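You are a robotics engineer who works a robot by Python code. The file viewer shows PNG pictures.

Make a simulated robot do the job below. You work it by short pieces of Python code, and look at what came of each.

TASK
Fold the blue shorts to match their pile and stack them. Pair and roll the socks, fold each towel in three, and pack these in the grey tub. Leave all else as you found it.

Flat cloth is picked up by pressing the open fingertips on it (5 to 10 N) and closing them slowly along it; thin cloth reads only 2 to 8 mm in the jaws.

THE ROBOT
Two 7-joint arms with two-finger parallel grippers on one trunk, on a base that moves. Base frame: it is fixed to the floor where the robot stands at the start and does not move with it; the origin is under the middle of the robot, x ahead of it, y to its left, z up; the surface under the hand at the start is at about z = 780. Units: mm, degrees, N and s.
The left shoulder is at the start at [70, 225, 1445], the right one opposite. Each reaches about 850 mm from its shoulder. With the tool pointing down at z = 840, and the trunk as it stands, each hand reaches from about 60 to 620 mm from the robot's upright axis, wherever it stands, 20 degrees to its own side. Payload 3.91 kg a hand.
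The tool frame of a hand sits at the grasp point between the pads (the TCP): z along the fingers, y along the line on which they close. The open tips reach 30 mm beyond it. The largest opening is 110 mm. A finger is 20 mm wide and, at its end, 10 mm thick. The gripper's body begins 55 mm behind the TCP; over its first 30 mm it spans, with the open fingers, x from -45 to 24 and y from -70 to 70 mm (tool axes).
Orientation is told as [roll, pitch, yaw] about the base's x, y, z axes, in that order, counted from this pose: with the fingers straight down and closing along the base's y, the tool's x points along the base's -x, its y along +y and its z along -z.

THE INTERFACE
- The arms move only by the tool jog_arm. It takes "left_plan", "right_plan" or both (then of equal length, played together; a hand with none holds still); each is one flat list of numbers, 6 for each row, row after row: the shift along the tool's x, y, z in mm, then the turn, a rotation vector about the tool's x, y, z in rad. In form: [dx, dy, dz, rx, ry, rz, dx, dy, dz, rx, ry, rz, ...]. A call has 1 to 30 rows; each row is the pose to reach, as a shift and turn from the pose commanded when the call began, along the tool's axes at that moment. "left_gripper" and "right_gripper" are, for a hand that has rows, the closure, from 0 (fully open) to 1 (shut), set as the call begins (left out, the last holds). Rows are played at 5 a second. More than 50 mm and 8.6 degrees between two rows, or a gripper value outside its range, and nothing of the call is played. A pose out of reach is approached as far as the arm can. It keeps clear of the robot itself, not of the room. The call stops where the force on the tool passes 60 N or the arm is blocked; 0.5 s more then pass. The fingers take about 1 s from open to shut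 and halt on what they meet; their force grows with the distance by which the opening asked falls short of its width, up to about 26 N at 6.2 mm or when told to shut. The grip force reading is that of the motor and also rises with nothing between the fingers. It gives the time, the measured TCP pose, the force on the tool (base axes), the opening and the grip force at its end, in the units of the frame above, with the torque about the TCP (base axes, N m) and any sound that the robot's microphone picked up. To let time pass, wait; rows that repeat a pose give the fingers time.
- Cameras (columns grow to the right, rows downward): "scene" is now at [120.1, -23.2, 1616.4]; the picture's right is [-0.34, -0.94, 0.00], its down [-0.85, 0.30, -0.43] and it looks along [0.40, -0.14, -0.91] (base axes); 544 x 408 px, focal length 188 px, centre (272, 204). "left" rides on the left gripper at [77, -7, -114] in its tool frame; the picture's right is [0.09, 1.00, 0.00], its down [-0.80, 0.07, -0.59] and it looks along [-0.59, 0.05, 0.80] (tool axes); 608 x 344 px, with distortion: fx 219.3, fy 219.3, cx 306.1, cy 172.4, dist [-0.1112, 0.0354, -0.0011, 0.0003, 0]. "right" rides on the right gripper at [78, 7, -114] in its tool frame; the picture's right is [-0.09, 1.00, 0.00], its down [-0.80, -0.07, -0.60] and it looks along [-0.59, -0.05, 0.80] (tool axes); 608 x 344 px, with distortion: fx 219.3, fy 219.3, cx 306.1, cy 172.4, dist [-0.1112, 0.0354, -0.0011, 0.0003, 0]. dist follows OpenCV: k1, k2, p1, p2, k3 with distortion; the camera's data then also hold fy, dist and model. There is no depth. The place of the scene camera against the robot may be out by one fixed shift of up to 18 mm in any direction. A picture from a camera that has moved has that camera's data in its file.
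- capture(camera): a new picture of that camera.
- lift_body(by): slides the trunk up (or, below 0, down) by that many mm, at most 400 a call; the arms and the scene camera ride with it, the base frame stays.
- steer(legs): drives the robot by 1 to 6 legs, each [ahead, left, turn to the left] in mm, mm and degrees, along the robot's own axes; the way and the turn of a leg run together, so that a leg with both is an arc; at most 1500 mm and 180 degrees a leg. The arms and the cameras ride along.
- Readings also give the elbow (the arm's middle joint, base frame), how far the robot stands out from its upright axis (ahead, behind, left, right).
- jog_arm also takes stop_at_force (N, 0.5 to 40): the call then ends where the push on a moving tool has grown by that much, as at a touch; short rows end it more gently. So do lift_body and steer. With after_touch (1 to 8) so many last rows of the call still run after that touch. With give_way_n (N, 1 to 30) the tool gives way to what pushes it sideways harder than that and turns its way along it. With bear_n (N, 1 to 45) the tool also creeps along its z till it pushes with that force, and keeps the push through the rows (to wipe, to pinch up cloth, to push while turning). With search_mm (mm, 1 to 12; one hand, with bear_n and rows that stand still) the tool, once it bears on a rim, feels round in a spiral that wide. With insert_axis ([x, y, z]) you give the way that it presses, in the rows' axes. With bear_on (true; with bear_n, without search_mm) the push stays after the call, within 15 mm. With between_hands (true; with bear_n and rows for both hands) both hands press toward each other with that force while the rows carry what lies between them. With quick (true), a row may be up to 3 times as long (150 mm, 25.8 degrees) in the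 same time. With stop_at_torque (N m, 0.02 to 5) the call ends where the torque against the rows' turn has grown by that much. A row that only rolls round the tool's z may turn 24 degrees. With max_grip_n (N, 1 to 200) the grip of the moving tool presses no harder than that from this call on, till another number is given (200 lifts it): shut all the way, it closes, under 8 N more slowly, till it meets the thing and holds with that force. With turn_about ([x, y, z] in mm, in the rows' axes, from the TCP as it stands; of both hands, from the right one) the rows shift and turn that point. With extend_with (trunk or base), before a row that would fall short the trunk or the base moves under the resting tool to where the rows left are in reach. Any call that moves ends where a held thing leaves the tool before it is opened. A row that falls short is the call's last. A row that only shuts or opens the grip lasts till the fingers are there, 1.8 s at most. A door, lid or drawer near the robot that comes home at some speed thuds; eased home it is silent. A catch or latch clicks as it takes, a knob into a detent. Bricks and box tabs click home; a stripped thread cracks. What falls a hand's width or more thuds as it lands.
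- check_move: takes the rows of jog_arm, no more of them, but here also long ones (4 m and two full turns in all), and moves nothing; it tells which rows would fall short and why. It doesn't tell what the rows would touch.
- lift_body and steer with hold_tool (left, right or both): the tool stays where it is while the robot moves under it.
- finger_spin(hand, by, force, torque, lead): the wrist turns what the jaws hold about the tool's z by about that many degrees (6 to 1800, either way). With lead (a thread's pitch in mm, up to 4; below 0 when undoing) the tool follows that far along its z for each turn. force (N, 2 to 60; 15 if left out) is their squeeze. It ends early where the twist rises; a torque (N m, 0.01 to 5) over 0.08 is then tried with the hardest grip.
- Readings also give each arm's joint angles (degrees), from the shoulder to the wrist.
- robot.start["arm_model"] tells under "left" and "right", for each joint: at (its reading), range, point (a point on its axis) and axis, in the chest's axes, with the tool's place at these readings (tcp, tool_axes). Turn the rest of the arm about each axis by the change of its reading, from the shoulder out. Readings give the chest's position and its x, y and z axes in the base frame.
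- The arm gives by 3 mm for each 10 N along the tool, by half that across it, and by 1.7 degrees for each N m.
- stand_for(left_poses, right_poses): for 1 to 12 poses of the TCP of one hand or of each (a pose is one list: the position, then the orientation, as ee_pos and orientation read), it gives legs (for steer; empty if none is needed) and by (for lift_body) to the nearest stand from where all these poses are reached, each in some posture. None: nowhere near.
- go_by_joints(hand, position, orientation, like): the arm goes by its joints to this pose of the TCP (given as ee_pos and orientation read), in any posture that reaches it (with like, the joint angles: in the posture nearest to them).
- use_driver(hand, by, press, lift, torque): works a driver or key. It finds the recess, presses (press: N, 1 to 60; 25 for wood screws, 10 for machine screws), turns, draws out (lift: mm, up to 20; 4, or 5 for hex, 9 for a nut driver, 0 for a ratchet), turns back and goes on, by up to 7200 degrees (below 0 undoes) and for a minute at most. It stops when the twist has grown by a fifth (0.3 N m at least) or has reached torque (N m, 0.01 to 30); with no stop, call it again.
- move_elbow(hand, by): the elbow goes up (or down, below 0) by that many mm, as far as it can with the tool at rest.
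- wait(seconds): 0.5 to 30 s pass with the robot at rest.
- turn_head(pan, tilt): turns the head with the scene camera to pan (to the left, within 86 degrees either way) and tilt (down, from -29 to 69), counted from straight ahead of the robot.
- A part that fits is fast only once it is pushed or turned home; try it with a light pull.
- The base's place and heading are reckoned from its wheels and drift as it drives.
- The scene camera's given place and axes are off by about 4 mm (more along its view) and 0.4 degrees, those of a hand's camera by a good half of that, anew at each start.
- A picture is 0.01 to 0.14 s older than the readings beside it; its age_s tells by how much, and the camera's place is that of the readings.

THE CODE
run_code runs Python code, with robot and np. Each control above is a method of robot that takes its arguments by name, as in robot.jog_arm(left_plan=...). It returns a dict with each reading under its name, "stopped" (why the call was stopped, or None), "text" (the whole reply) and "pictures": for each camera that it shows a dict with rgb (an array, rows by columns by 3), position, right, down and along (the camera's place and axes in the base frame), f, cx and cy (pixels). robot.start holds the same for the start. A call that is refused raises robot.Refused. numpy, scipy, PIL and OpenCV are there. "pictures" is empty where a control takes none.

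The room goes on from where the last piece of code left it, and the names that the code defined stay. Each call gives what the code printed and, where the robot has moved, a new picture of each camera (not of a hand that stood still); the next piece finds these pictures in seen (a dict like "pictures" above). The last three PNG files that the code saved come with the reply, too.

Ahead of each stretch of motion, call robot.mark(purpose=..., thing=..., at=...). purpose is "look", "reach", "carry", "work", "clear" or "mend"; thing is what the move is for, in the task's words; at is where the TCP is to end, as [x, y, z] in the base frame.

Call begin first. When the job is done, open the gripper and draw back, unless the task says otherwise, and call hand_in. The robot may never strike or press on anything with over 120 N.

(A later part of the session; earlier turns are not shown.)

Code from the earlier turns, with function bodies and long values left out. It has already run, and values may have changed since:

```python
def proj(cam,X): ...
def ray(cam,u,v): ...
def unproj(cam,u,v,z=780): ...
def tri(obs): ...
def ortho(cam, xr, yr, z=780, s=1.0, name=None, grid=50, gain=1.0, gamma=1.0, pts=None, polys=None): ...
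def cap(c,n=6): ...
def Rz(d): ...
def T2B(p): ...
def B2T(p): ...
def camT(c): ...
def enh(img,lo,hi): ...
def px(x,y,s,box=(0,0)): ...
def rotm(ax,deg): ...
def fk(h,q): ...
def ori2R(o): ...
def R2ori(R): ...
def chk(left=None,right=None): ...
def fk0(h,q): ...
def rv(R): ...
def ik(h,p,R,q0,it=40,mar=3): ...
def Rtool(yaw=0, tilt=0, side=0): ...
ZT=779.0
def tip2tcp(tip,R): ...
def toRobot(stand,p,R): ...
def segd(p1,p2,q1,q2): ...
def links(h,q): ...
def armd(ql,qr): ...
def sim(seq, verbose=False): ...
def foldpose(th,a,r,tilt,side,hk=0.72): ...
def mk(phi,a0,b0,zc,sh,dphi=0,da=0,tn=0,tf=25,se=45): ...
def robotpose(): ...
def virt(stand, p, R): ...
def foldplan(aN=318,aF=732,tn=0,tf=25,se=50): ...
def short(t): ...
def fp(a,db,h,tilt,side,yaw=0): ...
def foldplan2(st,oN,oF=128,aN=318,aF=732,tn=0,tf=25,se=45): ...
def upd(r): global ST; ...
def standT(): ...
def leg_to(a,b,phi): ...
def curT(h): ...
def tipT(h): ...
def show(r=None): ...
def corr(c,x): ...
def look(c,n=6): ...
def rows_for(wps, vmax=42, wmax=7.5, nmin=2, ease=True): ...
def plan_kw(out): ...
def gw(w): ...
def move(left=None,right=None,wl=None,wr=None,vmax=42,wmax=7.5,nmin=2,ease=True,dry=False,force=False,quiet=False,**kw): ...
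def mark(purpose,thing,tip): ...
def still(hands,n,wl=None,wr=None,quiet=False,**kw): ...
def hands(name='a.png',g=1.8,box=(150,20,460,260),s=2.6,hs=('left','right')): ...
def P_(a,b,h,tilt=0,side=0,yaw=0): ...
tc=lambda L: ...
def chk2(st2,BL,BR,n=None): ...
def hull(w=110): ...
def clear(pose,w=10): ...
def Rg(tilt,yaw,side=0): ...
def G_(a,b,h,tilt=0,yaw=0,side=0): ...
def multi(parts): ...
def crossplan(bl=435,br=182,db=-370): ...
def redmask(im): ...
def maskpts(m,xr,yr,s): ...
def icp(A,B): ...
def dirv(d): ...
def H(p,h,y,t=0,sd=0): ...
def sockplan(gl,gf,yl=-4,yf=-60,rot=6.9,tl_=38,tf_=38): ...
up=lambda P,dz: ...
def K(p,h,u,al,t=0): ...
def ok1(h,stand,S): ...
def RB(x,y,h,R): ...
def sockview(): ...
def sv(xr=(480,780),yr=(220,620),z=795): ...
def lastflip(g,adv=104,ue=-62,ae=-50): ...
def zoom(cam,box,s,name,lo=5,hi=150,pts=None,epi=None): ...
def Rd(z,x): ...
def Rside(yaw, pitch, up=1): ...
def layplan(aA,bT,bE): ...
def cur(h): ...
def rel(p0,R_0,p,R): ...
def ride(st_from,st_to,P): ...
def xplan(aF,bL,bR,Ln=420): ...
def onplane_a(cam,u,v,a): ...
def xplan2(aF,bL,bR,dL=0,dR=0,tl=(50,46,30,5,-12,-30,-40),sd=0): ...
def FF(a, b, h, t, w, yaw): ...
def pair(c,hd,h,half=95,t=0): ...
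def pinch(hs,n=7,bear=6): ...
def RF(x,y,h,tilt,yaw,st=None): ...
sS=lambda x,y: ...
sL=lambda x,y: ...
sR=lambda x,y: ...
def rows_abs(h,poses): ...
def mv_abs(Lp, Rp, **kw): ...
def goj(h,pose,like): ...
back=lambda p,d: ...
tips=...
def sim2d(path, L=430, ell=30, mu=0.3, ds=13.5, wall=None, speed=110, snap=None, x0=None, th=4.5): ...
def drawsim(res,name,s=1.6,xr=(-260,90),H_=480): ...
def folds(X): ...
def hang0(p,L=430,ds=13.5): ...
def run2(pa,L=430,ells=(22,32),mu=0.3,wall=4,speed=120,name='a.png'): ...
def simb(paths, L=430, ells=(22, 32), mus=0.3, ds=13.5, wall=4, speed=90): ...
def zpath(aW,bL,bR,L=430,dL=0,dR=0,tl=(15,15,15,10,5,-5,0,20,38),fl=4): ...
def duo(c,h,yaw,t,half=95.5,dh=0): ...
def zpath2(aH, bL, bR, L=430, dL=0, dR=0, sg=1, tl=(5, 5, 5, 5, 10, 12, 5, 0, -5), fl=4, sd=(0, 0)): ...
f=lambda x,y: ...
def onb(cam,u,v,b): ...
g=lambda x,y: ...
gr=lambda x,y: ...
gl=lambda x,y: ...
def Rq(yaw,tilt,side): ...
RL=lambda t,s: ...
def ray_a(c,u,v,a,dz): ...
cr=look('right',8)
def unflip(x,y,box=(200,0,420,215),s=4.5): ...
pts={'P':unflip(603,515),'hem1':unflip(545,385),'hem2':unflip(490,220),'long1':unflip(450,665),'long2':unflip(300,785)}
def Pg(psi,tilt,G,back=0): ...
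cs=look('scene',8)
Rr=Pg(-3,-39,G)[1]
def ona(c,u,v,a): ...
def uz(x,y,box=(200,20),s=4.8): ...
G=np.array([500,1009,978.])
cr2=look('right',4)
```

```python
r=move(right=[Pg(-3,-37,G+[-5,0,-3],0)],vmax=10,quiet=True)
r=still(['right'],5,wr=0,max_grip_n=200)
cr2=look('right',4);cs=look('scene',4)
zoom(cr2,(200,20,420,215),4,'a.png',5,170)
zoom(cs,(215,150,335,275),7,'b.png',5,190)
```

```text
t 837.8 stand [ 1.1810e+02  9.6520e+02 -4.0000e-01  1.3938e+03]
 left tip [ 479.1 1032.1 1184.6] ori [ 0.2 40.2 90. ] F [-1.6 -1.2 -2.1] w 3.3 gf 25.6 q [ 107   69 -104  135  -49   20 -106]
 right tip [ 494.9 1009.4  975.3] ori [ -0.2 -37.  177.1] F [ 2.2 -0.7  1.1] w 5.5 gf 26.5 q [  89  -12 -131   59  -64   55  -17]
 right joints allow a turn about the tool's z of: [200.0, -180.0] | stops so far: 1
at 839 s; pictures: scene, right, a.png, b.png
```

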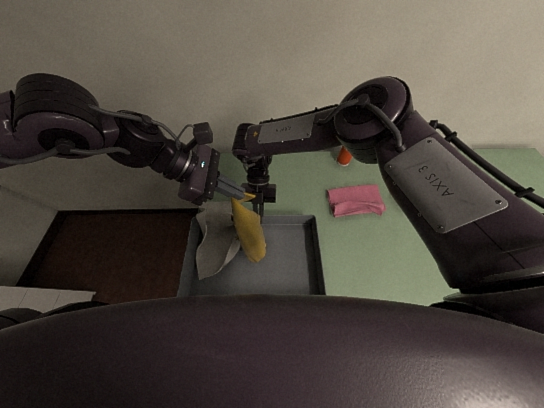

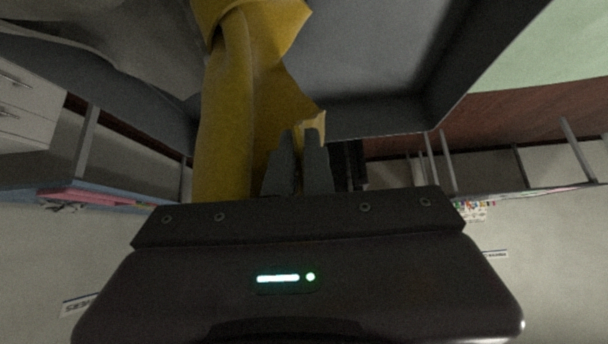

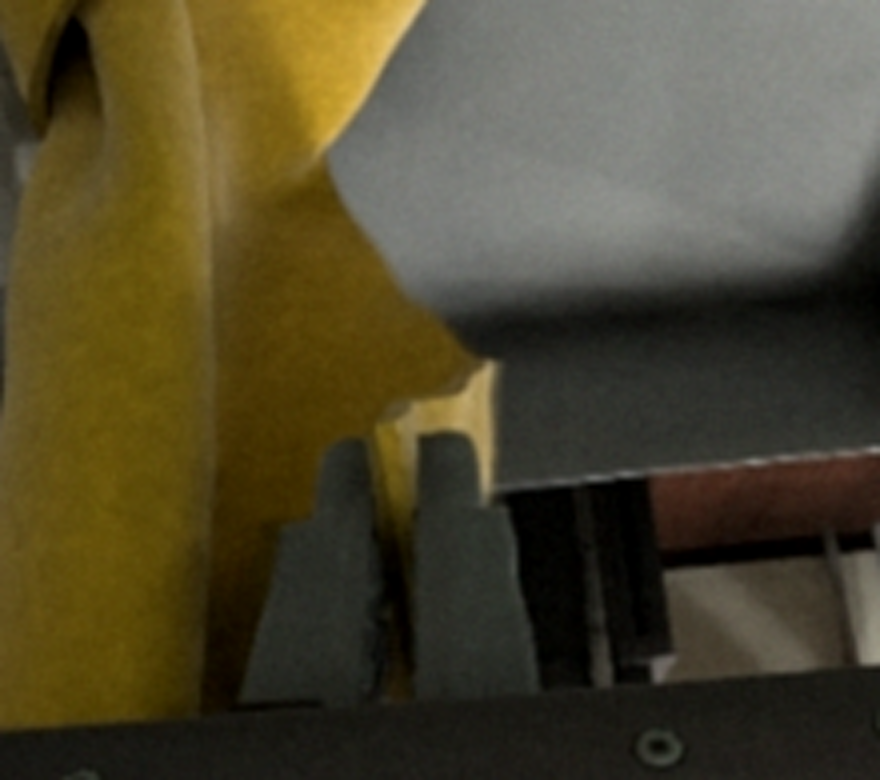

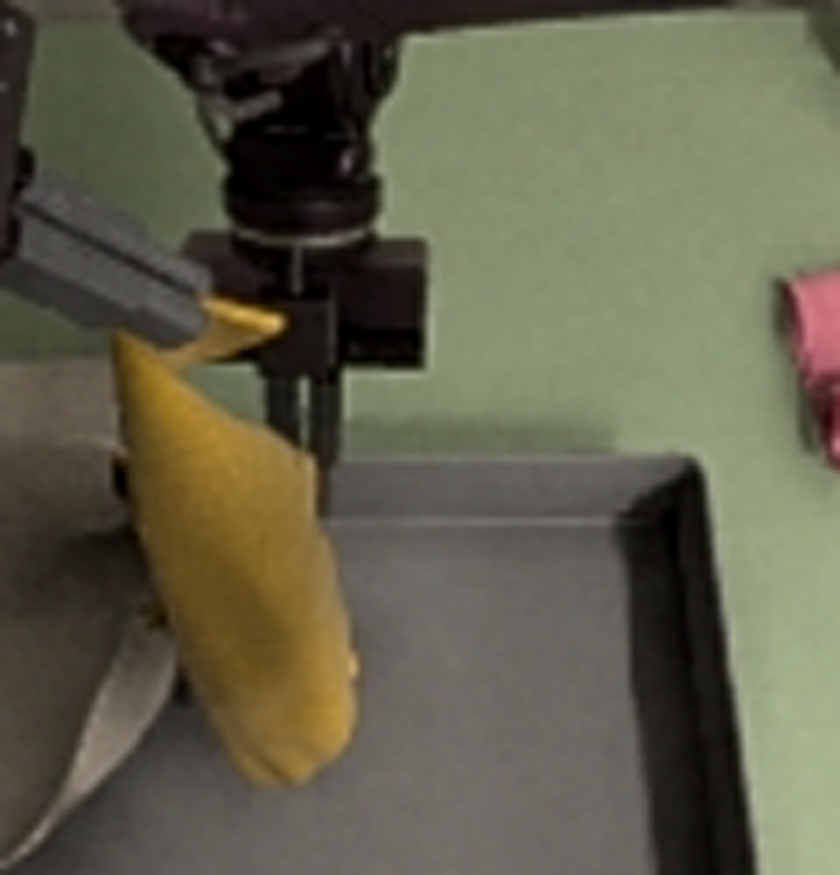

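```python
Lp=[([472,1035,ZT+388],Rz(-45)@Rg(28,-180)),([462,1030,ZT+362],Rz(20)@Rg(10,-180)),([455,1020,ZT+345],Rg(0,-90))]
Rp=[([500,920,ZT+228],Rz(-45)@Rg(-35,180)),([478,852,ZT+285],Rz(-78)@Rg(-20,180)),([455,826,ZT+345],Rg(0,90))]
if move(left=Lp,right=Rp,dry=True):
    mark('work','yellow towel',Rp[-1][0])
    r=move(left=Lp,right=Rp,vmax=25)
    r=upd(robot.lift_body(by=42));show(r)
    cs=look('scene',6)
    zoom(cs,(200,150,360,300),6.5,'a.png',5,190)
    hands('b.png',1.5,(0,0,608,344),1.3)
```

```text
rows 26 left hand would fall short: row 6, 7, 8, 9, 10, 26 (row 6: joint 4, 5 at its end (1 is at the shoulder); short by 6.0 mm and 7.0 degrees; another posture of the arm reaches the last pose; with extend_with the robot looks for a place from which the rows are in reach)
at 839 s; pictures: scene
```

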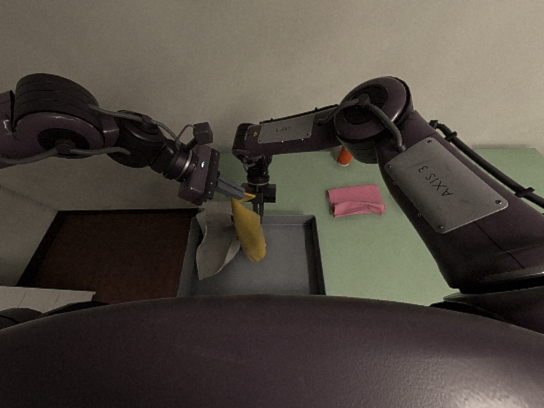

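```python
Lp=[([478,1035,ZT+388],Rg(3,-215,-32)),([478,1030,ZT+360],Rg(3,-150,-22)),([475,1020,ZT+342],Rg(0,-90,-12))]
Rp=[([503,920,ZT+228],Rz(-45)@Rg(-35,180)),([488,852,ZT+285],Rz(-78)@Rg(-22,180)),([475,826,ZT+342],Rg(0,90,10))]
if move(left=Lp,right=Rp,dry=True):
    mark('work','yellow towel',Rp[-1][0])
    r=move(left=Lp,right=Rp,vmax=25,quiet=True)
    r=upd(robot.lift_body(by=45));show(r)
    cs=look('scene',6)
    zoom(cs,(200,150,360,300),6.5,'a.png',5,190)
    hands('b.png',1.5,(0,0,608,344),1.3)
```

```text
rows 26 left hand would fall short: row 26 (row 26: joint 3, 7 at its end (1 is at the shoulder); short by 1.0 mm and 98.0 degrees; another posture of the arm reaches the last pose; with extend_with the robot looks for a place from which the rows are in reach)
at 839 s; pictures: scene
```

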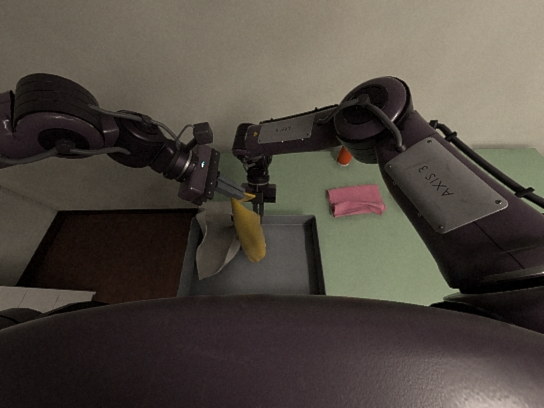

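```python
mark('work','yellow towel',Rp[-1][0])
r=move(left=Lp[:2],right=Rp[:2],vmax=25,quiet=True)
r=move(left=Lp[2:],right=Rp[2:],vmax=25,quiet=True)
r=upd(robot.lift_body(by=45));show(r)
cs=look('scene',6)
zoom(cs,(200,150,360,300),6.5,'a.png',5,190)
hands('b.png',1.5,(0,0,608,344),1.3)
```

```text
t 847.7 stand [ 1.1810e+02  9.6520e+02 -4.0000e-01  1.4386e+03]
 left tip [ 475.6 1019.8 1165.2] ori [  0.1 -12.  -90.1] F [ 0.6 -0.3 -3.3] w 3.1 gf 25.8 q [101  40 -98 128 -72   6  89]
 right tip [ 475.8  827.3 1164.4] ori [ 0.1 -9.7 89.8] F [ 2.4  0.4 -0.3] w 5.3 gf 25.9 q [ 105   53 -103  132  -74    8   79]
 stops so far: 1
at 849 s; pictures: scene, right, left, a.png, b.png
```

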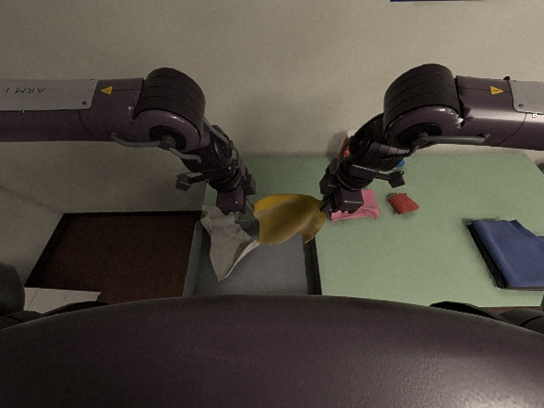

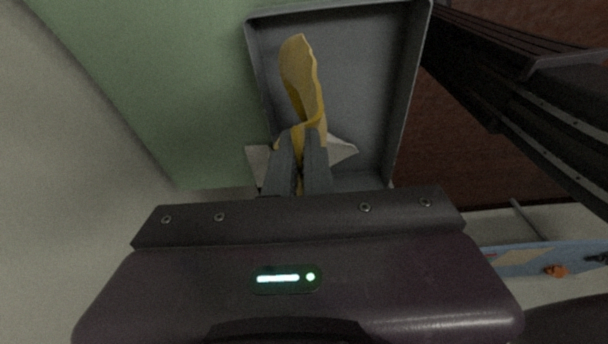

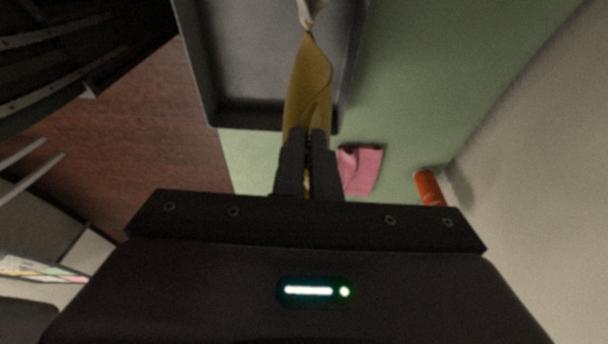

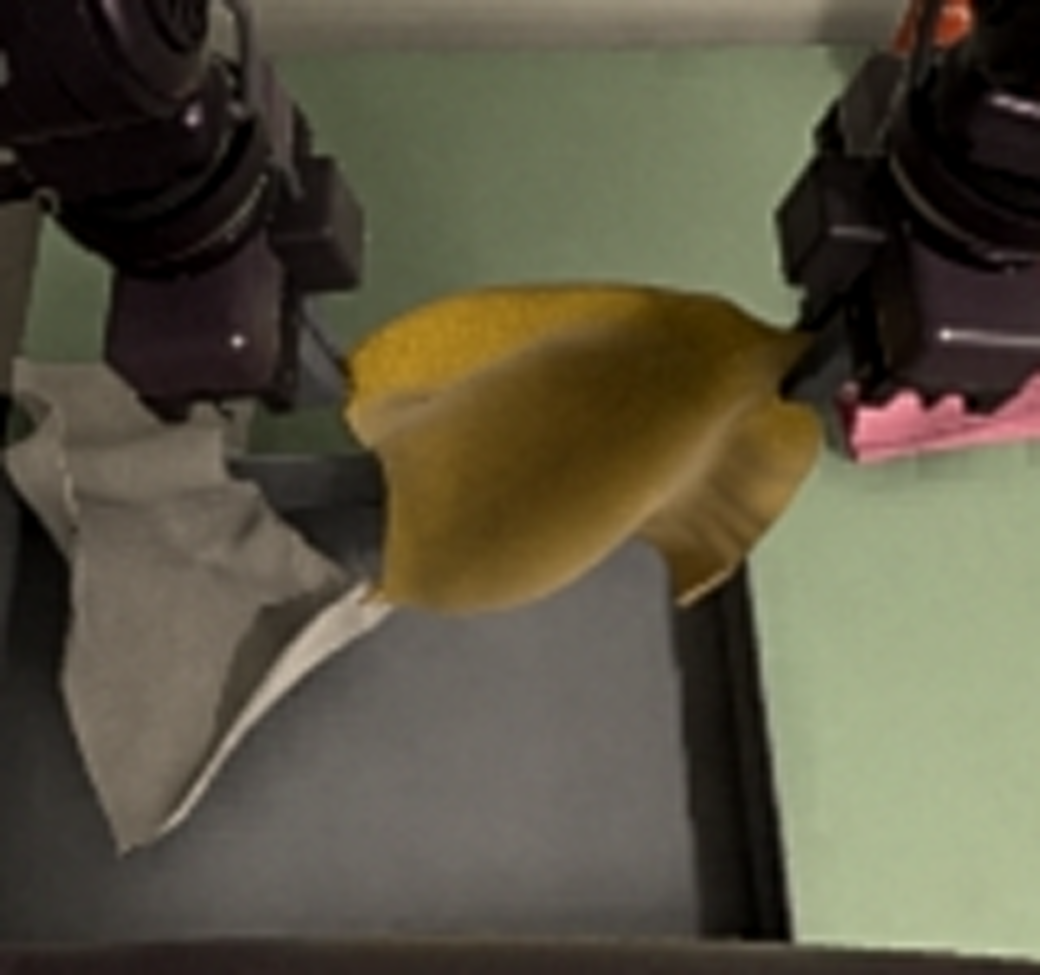

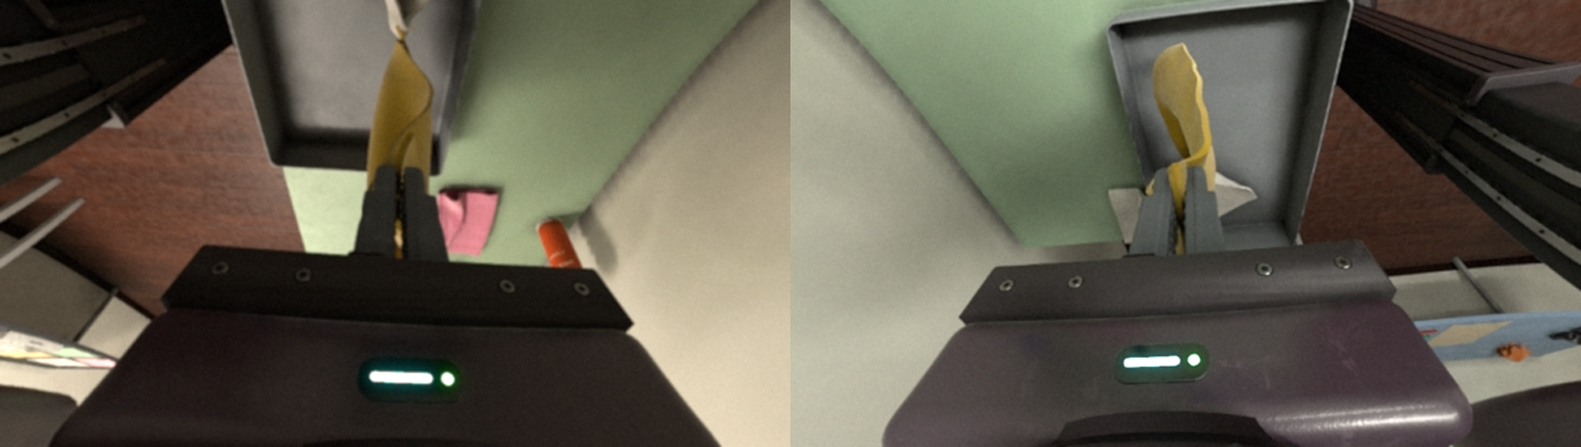

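```python
cs=look('scene',8);cl=look('left',8);cr=look('right',8)
zoom(cs,(235,180,345,260),9,'a.png',5,190)
zoom(cl,(250,0,370,170),6,'b.png',5,170)
zoom(cr,(240,15,370,190),6,'c.png',5,170)
print(tri([(cs,257,241.5),(cl,308,31)]))
print(tri([(cs,304.3,242.5),(cr,302,34)]))
```

```text
(array([ 469.68721828, 1019.83250187,  872.15527132]), [array([ 0.6, -0.7]), array([-1.4, -1.7])])
(array([470.1804318 , 826.93321666, 844.09208391]), [array([-0.1, -0.2]), array([ 0.3, -0.3])])
at 849 s; pictures: a.png, b.png, c.png
```

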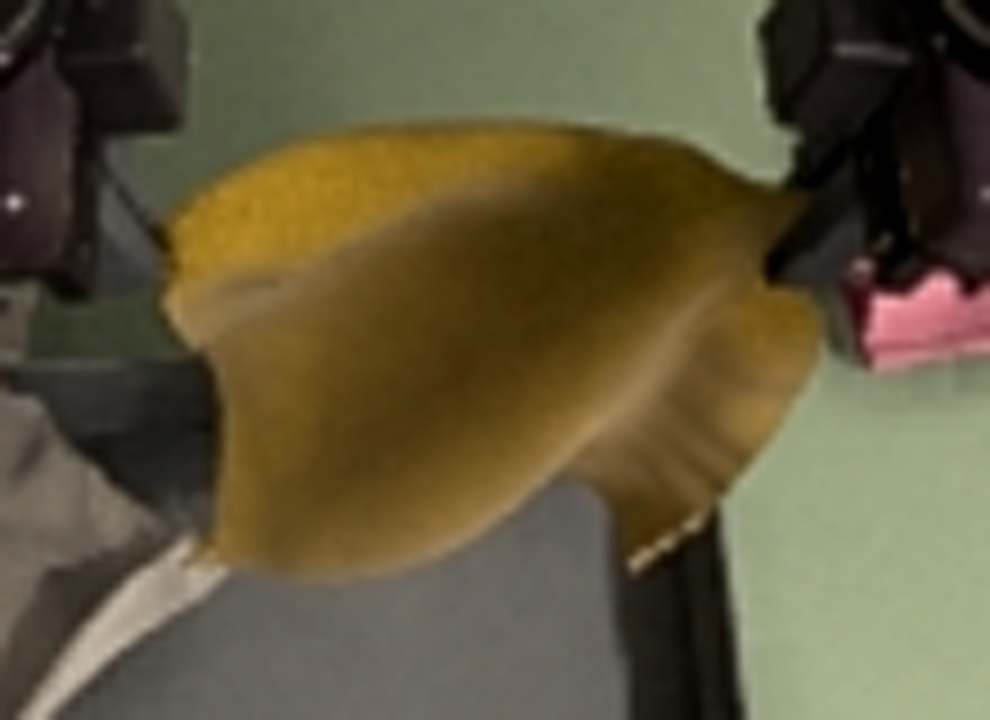

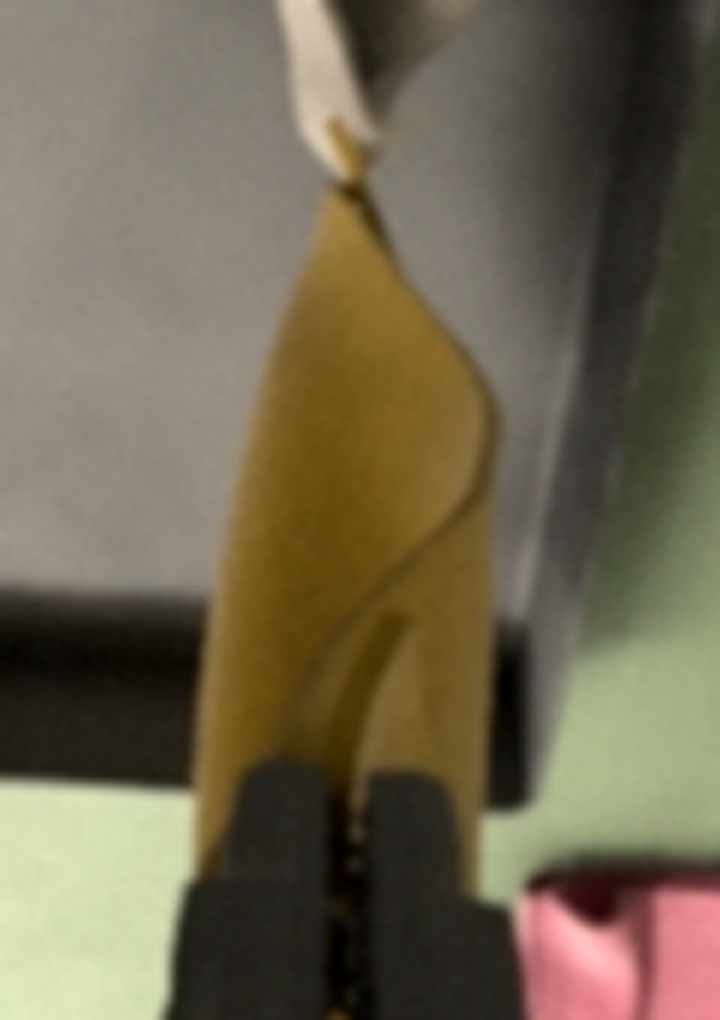

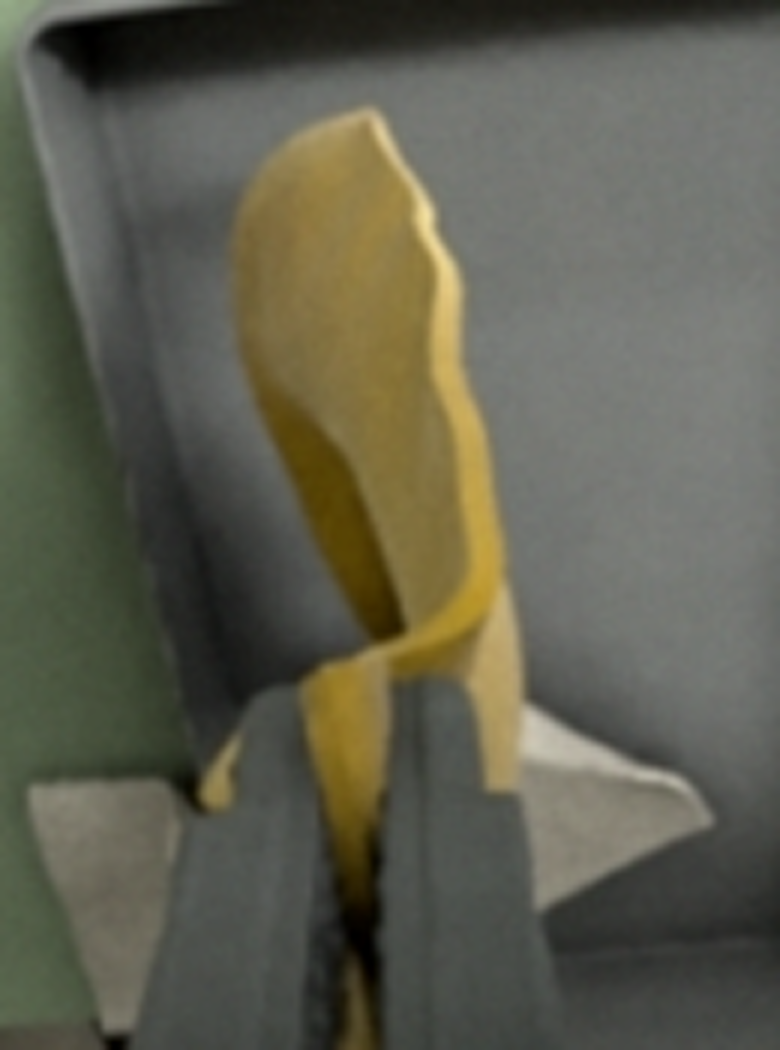

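```python
mark('work','yellow towel',[460,1042,ZT+375])
r=move(left=[([460,1042,ZT+375],Rg(0,-90,-12))],right=[([460,823,ZT+375],Rg(0,90,8))],vmax=10)
cs=look('scene',8);cl=look('left',8);cr=look('right',8)
zoom(cs,(225,180,345,265),8.5,'a.png',5,190)
zoom(cl,(250,0,370,170),5,'b.png',5,170)
zoom(cr,(240,15,370,190),5,'c.png',5,170)
```

```text
t 850.0 stand [ 1.1810e+02  9.6520e+02 -4.0000e-01  1.4392e+03]
 left tip [ 459.2 1041.9 1154.7] ori [  0.1 -12.1 -90.1] F [-0.  -2.2 -2. ] w 3.1 gf 26.1 q [ 100   45 -100  132  -71    4   88]
 right tip [ 458.6  823.7 1154.7] ori [-0.2 -8.2 90.3] F [ 2.4  1.8 -1.3] w 5.3 gf 26.4 q [ 108   53 -108  135  -72    6   81]
 left joints allow a turn about the tool's z of: [260.0, -80.0] | right joints allow a turn about the tool's z of: [90.0, -260.0] | stops so far: 1
at 851 s; pictures: scene, right, left, a.png, b.png, c.png
```

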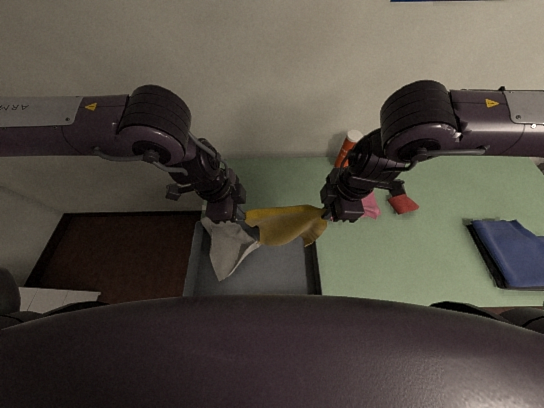

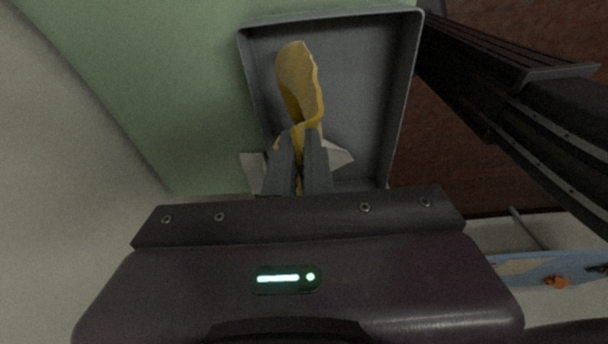

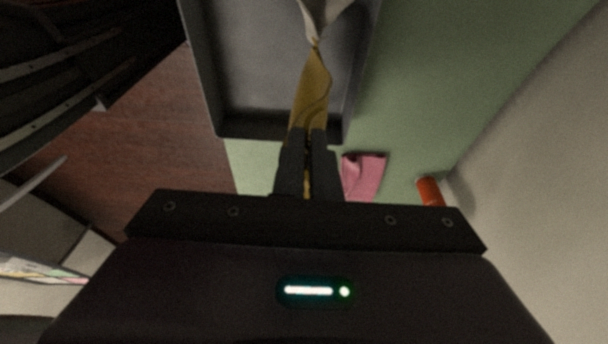

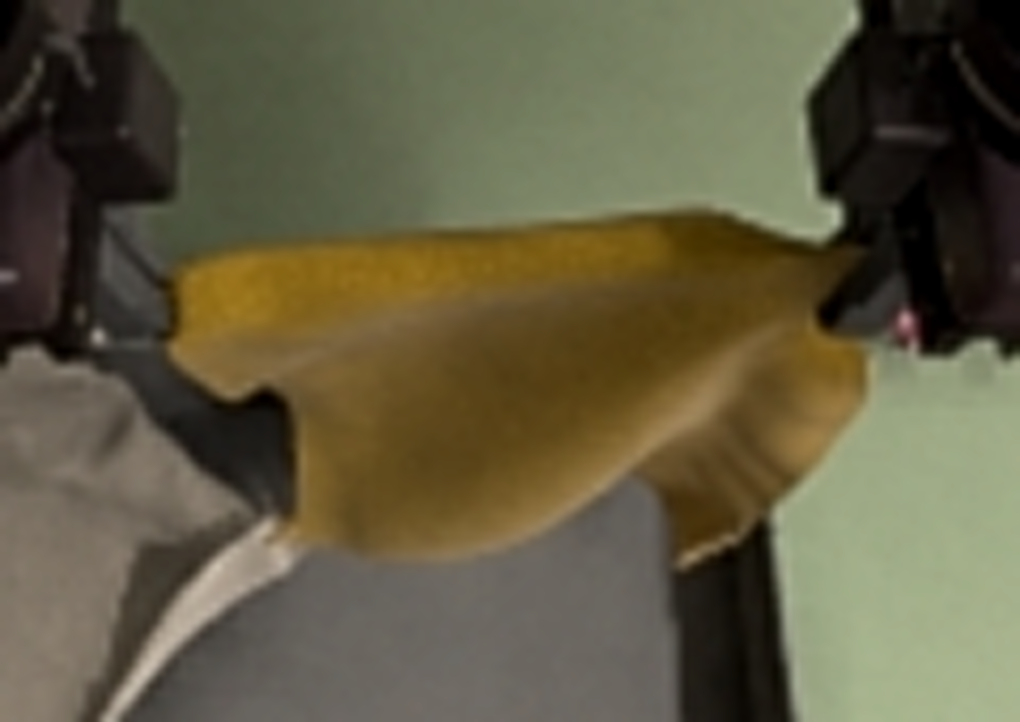

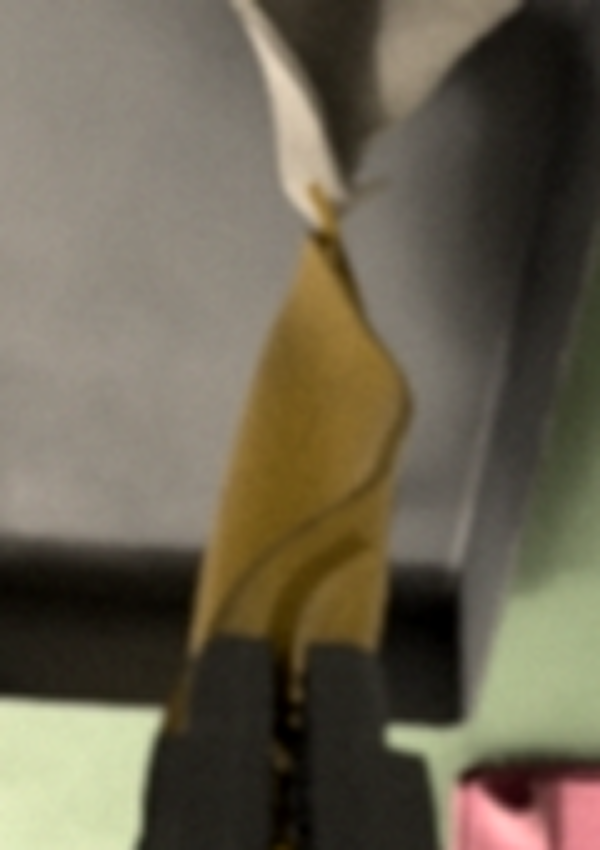

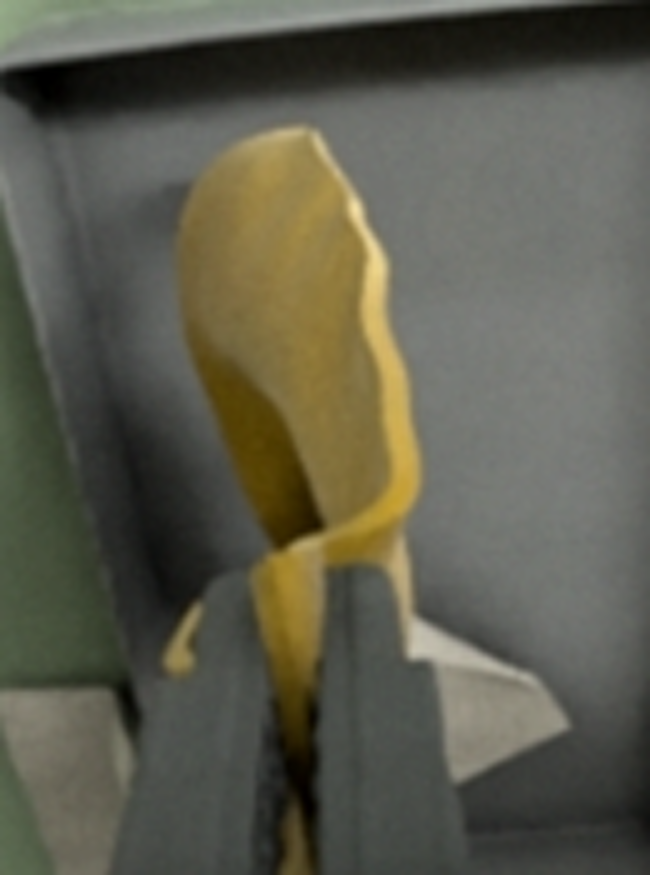

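```python
print(tri([(cs,306.9,204.2),(cr,275,148)]))
print('link',tri([(cs,258,242.5),(cl,314,43)]))
print('Q',tri([(cs,304.6,246),(cr,302.5,40.5)]))
cs=look('scene',24);cl=look('left',24);cr=look('right',24)
zoom(cs,(238,192,335,255),11,'a.png',30,150)
zoom(cl,(275,30,345,150),9,'b.png',15,120)
zoom(cr,(262,100,342,200),10,'c.png',15,170)
```

```text
(array([ 495.04721654,  856.86661629, 1123.67473244]), [array([0.8, 2.6]), array([-7. ,  4.4])])
link (array([ 468.78707753, 1018.88521283,  854.14934139]), [array([ 0.1, -0.2]), array([-0.4, -0.3])])
Q (array([456.67600507, 825.06521882, 836.44003163]), [array([0., 0.]), array([-0.1,  0.1])])
at 851 s; pictures: a.png, b.png, c.png
```

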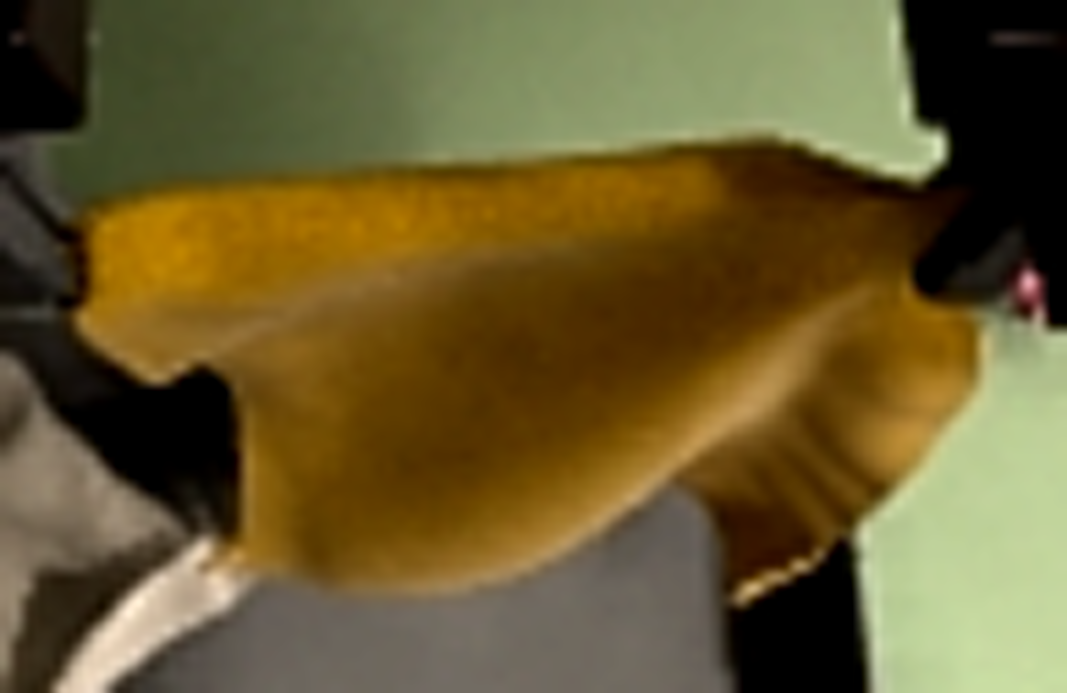

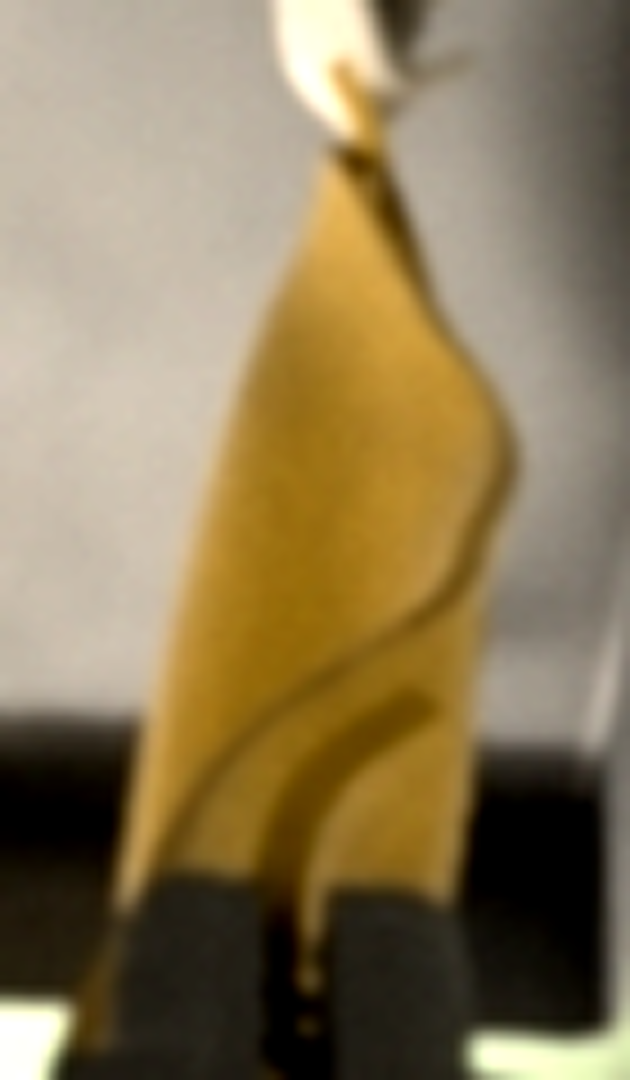

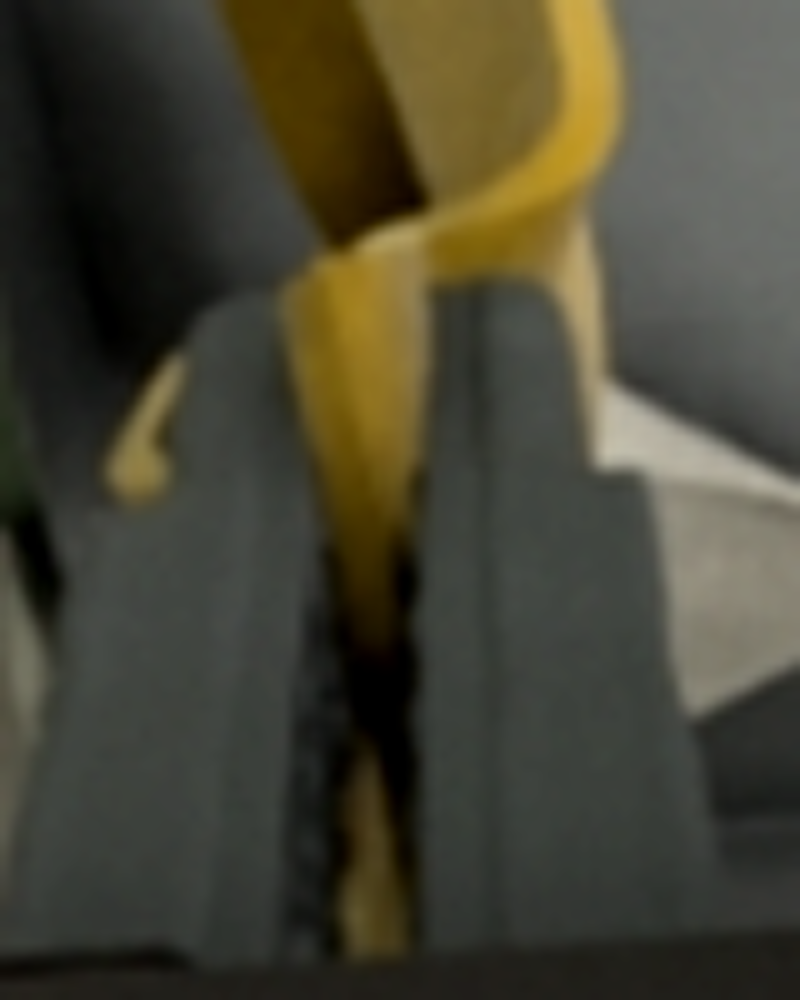

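```python
show()
```

```text
t 850.0 stand [ 1.1810e+02  9.6520e+02 -4.0000e-01  1.4392e+03]
 left tip [ 459.2 1041.9 1154.7] ori [  0.1 -12.1 -90.1] F [-0.  -2.2 -2. ] w 3.1 gf 26.1 q [ 100   45 -100  132  -71    4   88]
 right tip [ 458.6  823.7 1154.7] ori [-0.2 -8.2 90.3] F [ 2.4  1.8 -1.3] w 5.3 gf 26.4 q [ 108   53 -108  135  -72    6   81]
at 851 s; pictures: none, as the robot has not moved
```

```python
def zp(L,t,x1=-1.0,h1=0.0,x2=0):
    # L hanging length, t layer length
    return [(-8,L+10,10),(-42,L-6,10),(-75,L-38,10),(x1*t,L-t+h1,10),(-0.68*t,L-t-30+h1,5),(x2,L-2*t+28,-5),(x2+6,L-2*t,0),(-0.38*t,(L-2*t)*0.6,20),(-(L-2*t)+10,20,35)]
paths=[zp(350,126),zp(350,126,-0.95,-8),zp(350,126,-1.05,8),zp(350,126,-1.0,0,-10)]
res=simb(paths,L=350,ells=(22,32),mus=0.25)
for o in res: print(folds(o[-1]))
drawsim(res[:4],'a.png',s=1.2,xr=(-200,60),H_=390)
```

```text
{'hem': -8, 'f1': -128, 'f2': -9, 'end': -88, 's1': np.float64(0.35), 's2': np.float64(0.73)}
{'hem': -7, 'f1': -130, 'f2': -14, 'end': -88, 's1': np.float64(0.38), 's2': np.float64(0.77)}
{'hem': -8, 'f1': -128, 'f2': -9, 'end': -88, 's1': np.float64(0.35), 's2': np.float64(0.73)}
{'hem': -7, 'f1': -130, 'f2': -14, 'end': -88, 's1': np.float64(0.38), 's2': np.float64(0.77)}
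{'hem': -8, 'f1': -128, 'f2': -9, 'end': -88, 's1': np.float64(0.35), 's2': np.float64(0.73)}
{'hem': -7, 'f1': -130, 'f2': -14, 'end': -88, 's1': np.float64(0.38), 's2': np.float64(0.77)}
{'hem': -8, 'f1': -131, 'f2': -14, 'end': -88, 's1': np.float64(0.38), 's2': np.float64(0.77)}
{'hem': -7, 'f1': -136, 'f2': -20, 'end': -88, 's1': np.float64(0.38), 's2': np.float64(0.77)}
at 851 s; pictures: a.png
```

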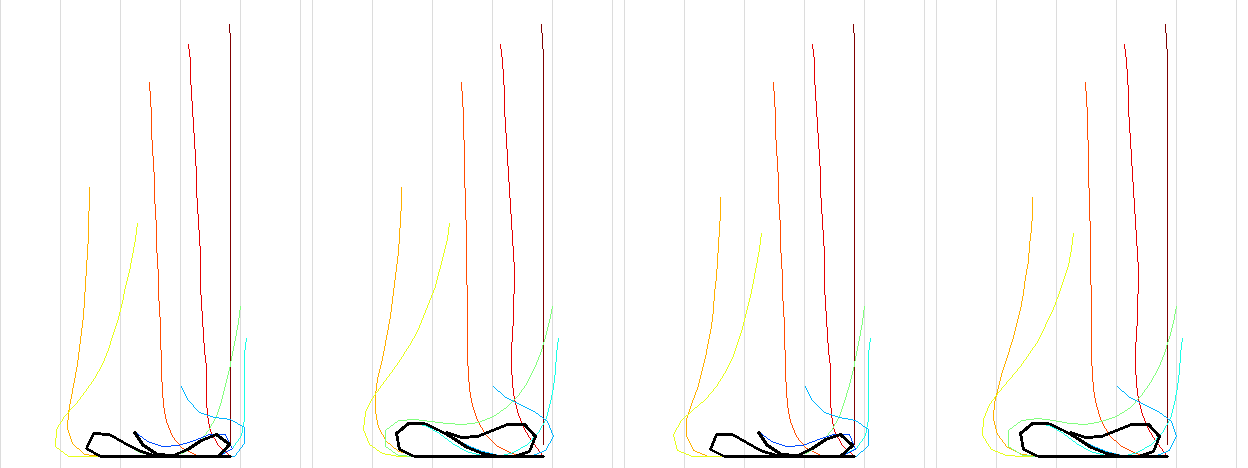

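```python
for u,v in [(238,31),(422,11),(330,18)]: print('rim',np.round(unproj(cr,u,v,877)))
aW=556;bL=1045;bR=826
def YP(x,hl,hr,t,sl=-10,sr=6): return G_(aW+x,bL,hl,t,-90,sl),G_(aW+x,bR,hr,t,90,sr)
W=[YP(-40,372,362,6),YP(-6,358,340,10),YP(-45,335,314,10),YP(-85,305,282,10),YP(-128,238,214,8,-8,4)]
Lp=[w[0] for w in W];Rp=[w[1] for w in W]
if move(left=Lp,right=Rp,dry=True):
    mark('work','yellow towel',Rp[-1][0])
    r=move(left=Lp,right=Rp,vmax=20)
    cs=look('scene',8);cl=look('left',8);cr=look('right',8)
    zoom(cs,(195,180,345,285),7,'a.png',5,190)
    hands('b.png',1.7,(150,0,460,220),2.5)
```

```text
rim [561. 790. 877.]
rim [260. 786. 877.]
rim [409. 786. 877.]
rows 8 every row is in reach
t 854.5 stand [ 1.1810e+02  9.6520e+02 -5.0000e-01  1.4396e+03]
 left tip [ 427.6 1045.  1016.8] ori [  8.   -7.7 -91.1] F [ 1.  -1.2 -1. ] w 3.1 gf 25.4 q [  83   37 -116  129  -60  -30   85]
 right tip [427.7 825.5 993.4] ori [-8.1 -4.1 90.4] F [ 2.6  1.4 -0.9] w 5.3 gf 25.7 q [  86   44 -124  128  -55  -32   76]
 left joints allow a turn about the tool's z of: [270.0, -90.0] | right joints allow a turn about the tool's z of: [100.0, -260.0] | stops so far: 1
at 855 s; pictures: scene, right, left, a.png, b.png
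```

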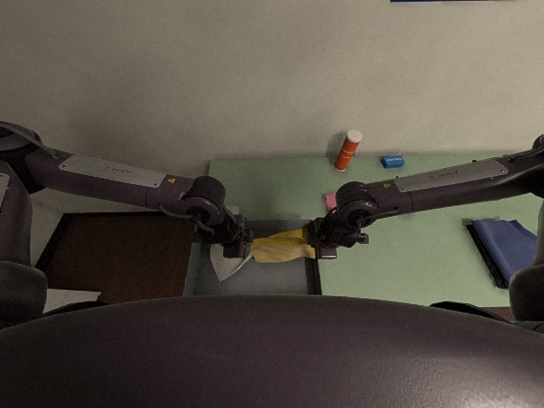

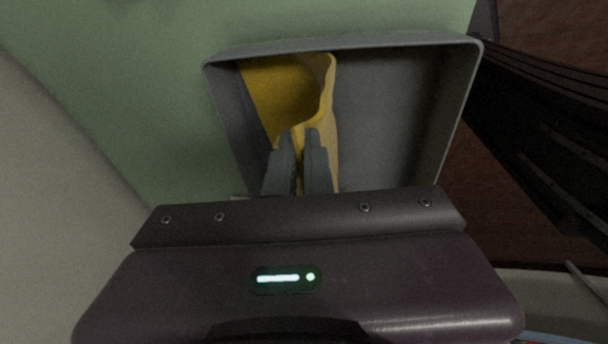

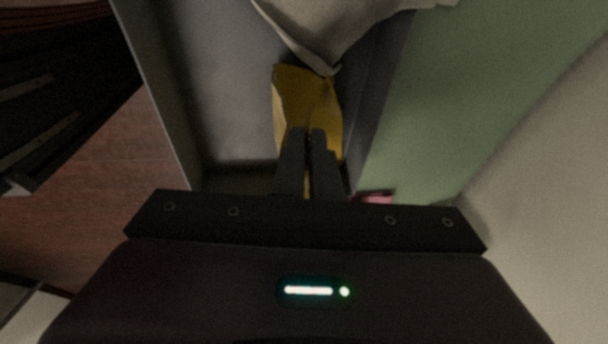

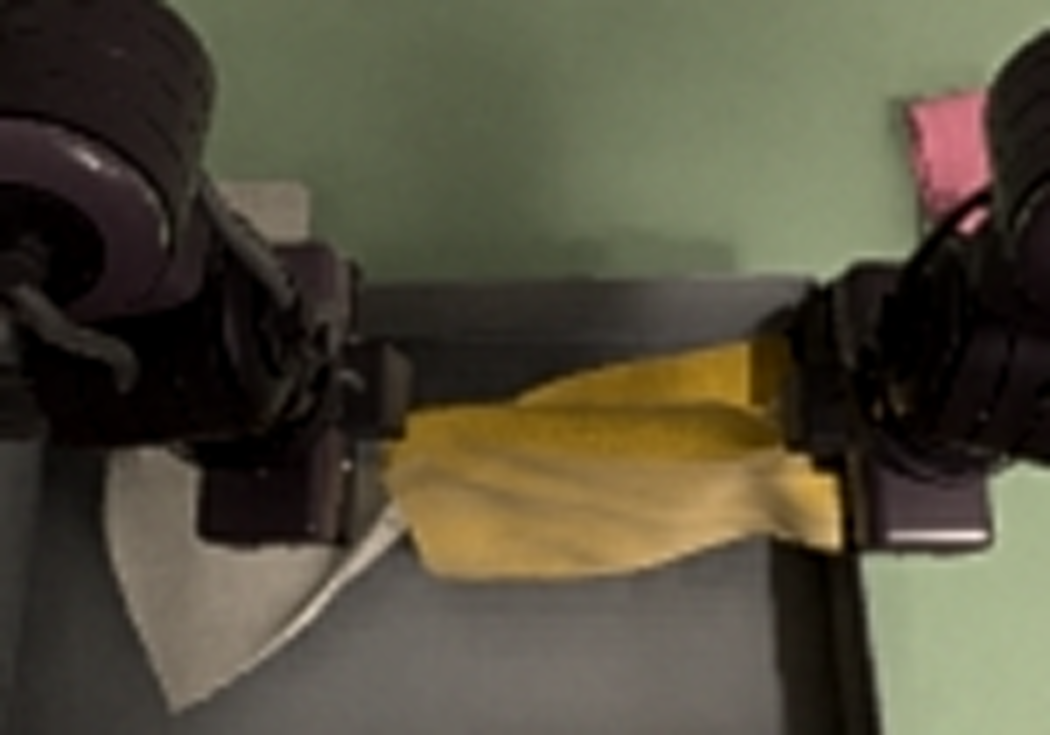

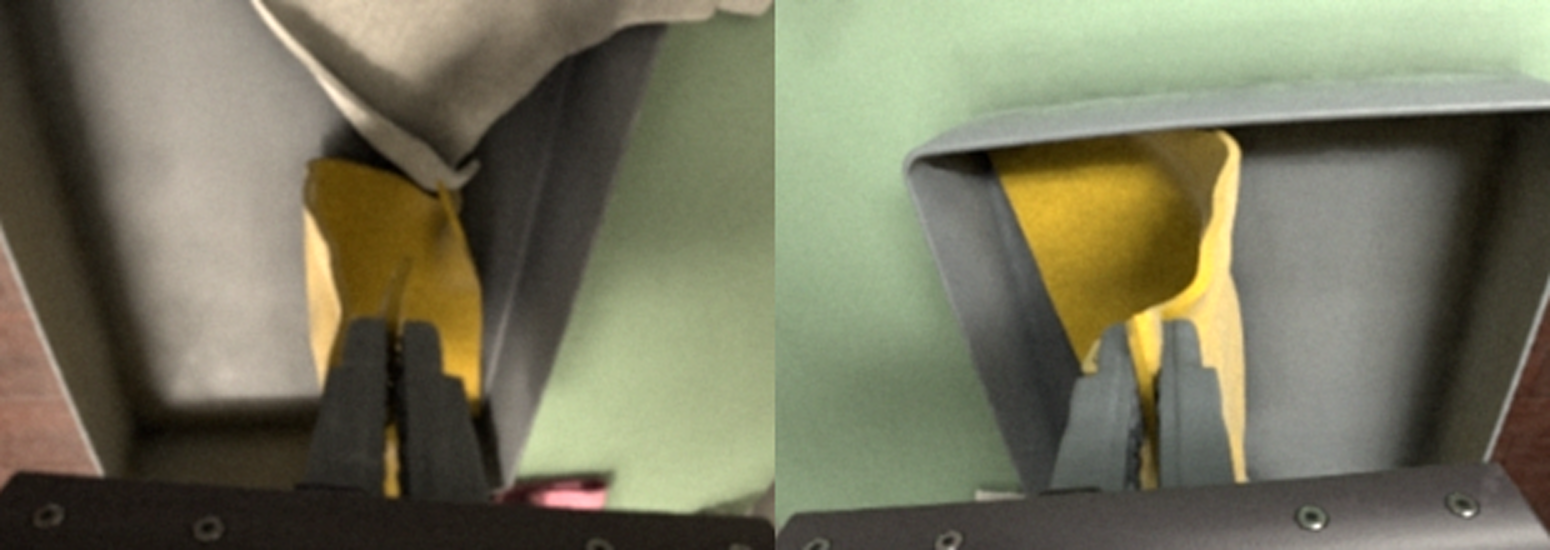

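```python
for nm,c,u,v,z in [('link',cl,328,74,800),('bendL',cl,274,66,795),('hemL',cl,342,115,790),('hemL2',cl,341,160,786),('bendR',cr,332,56,810),('hemR',cr,236,60,786),('hemR2',cr,272,146,786),
  ('s bendL',cs,195+430/7,180+575/7,810),('s bendM',cs,195+620/7,180+572/7,810),('s hem',cs,195+520/7,180+402/7,786),('s hem2',cs,195+750/7,180+343/7,786)]:
    print(nm,np.round(unproj(c,u,v,z)))
print(tri([(cl,328,74),(cs,195+402/7-.5,180+510/7-.5)]))
zoom(cl,(230,20,390,180),6,'a.png',5,130)
zoom(cr,(190,20,370,200),5.5,'b.png',5,150)
```

```text
link [ 492. 1018.  800.]
bendL [ 406. 1025.  795.]
hemL [533. 939. 790.]
hemL2 [555. 822. 786.]
bendR [410. 807. 810.]
hemR [559. 807. 786.]
hemR2 [532. 968. 786.]
s bendL [ 398. 1027.  810.]
s bendM [399. 914. 810.]
s hem [511. 974. 786.]
s hem2 [551. 821. 786.]
(array([ 449.55922948, 1042.95472494,  866.90348039]), [array([-18.9,  -1.7]), array([-0.1, -6.2])])
at 855 s; pictures: a.png, b.png
```

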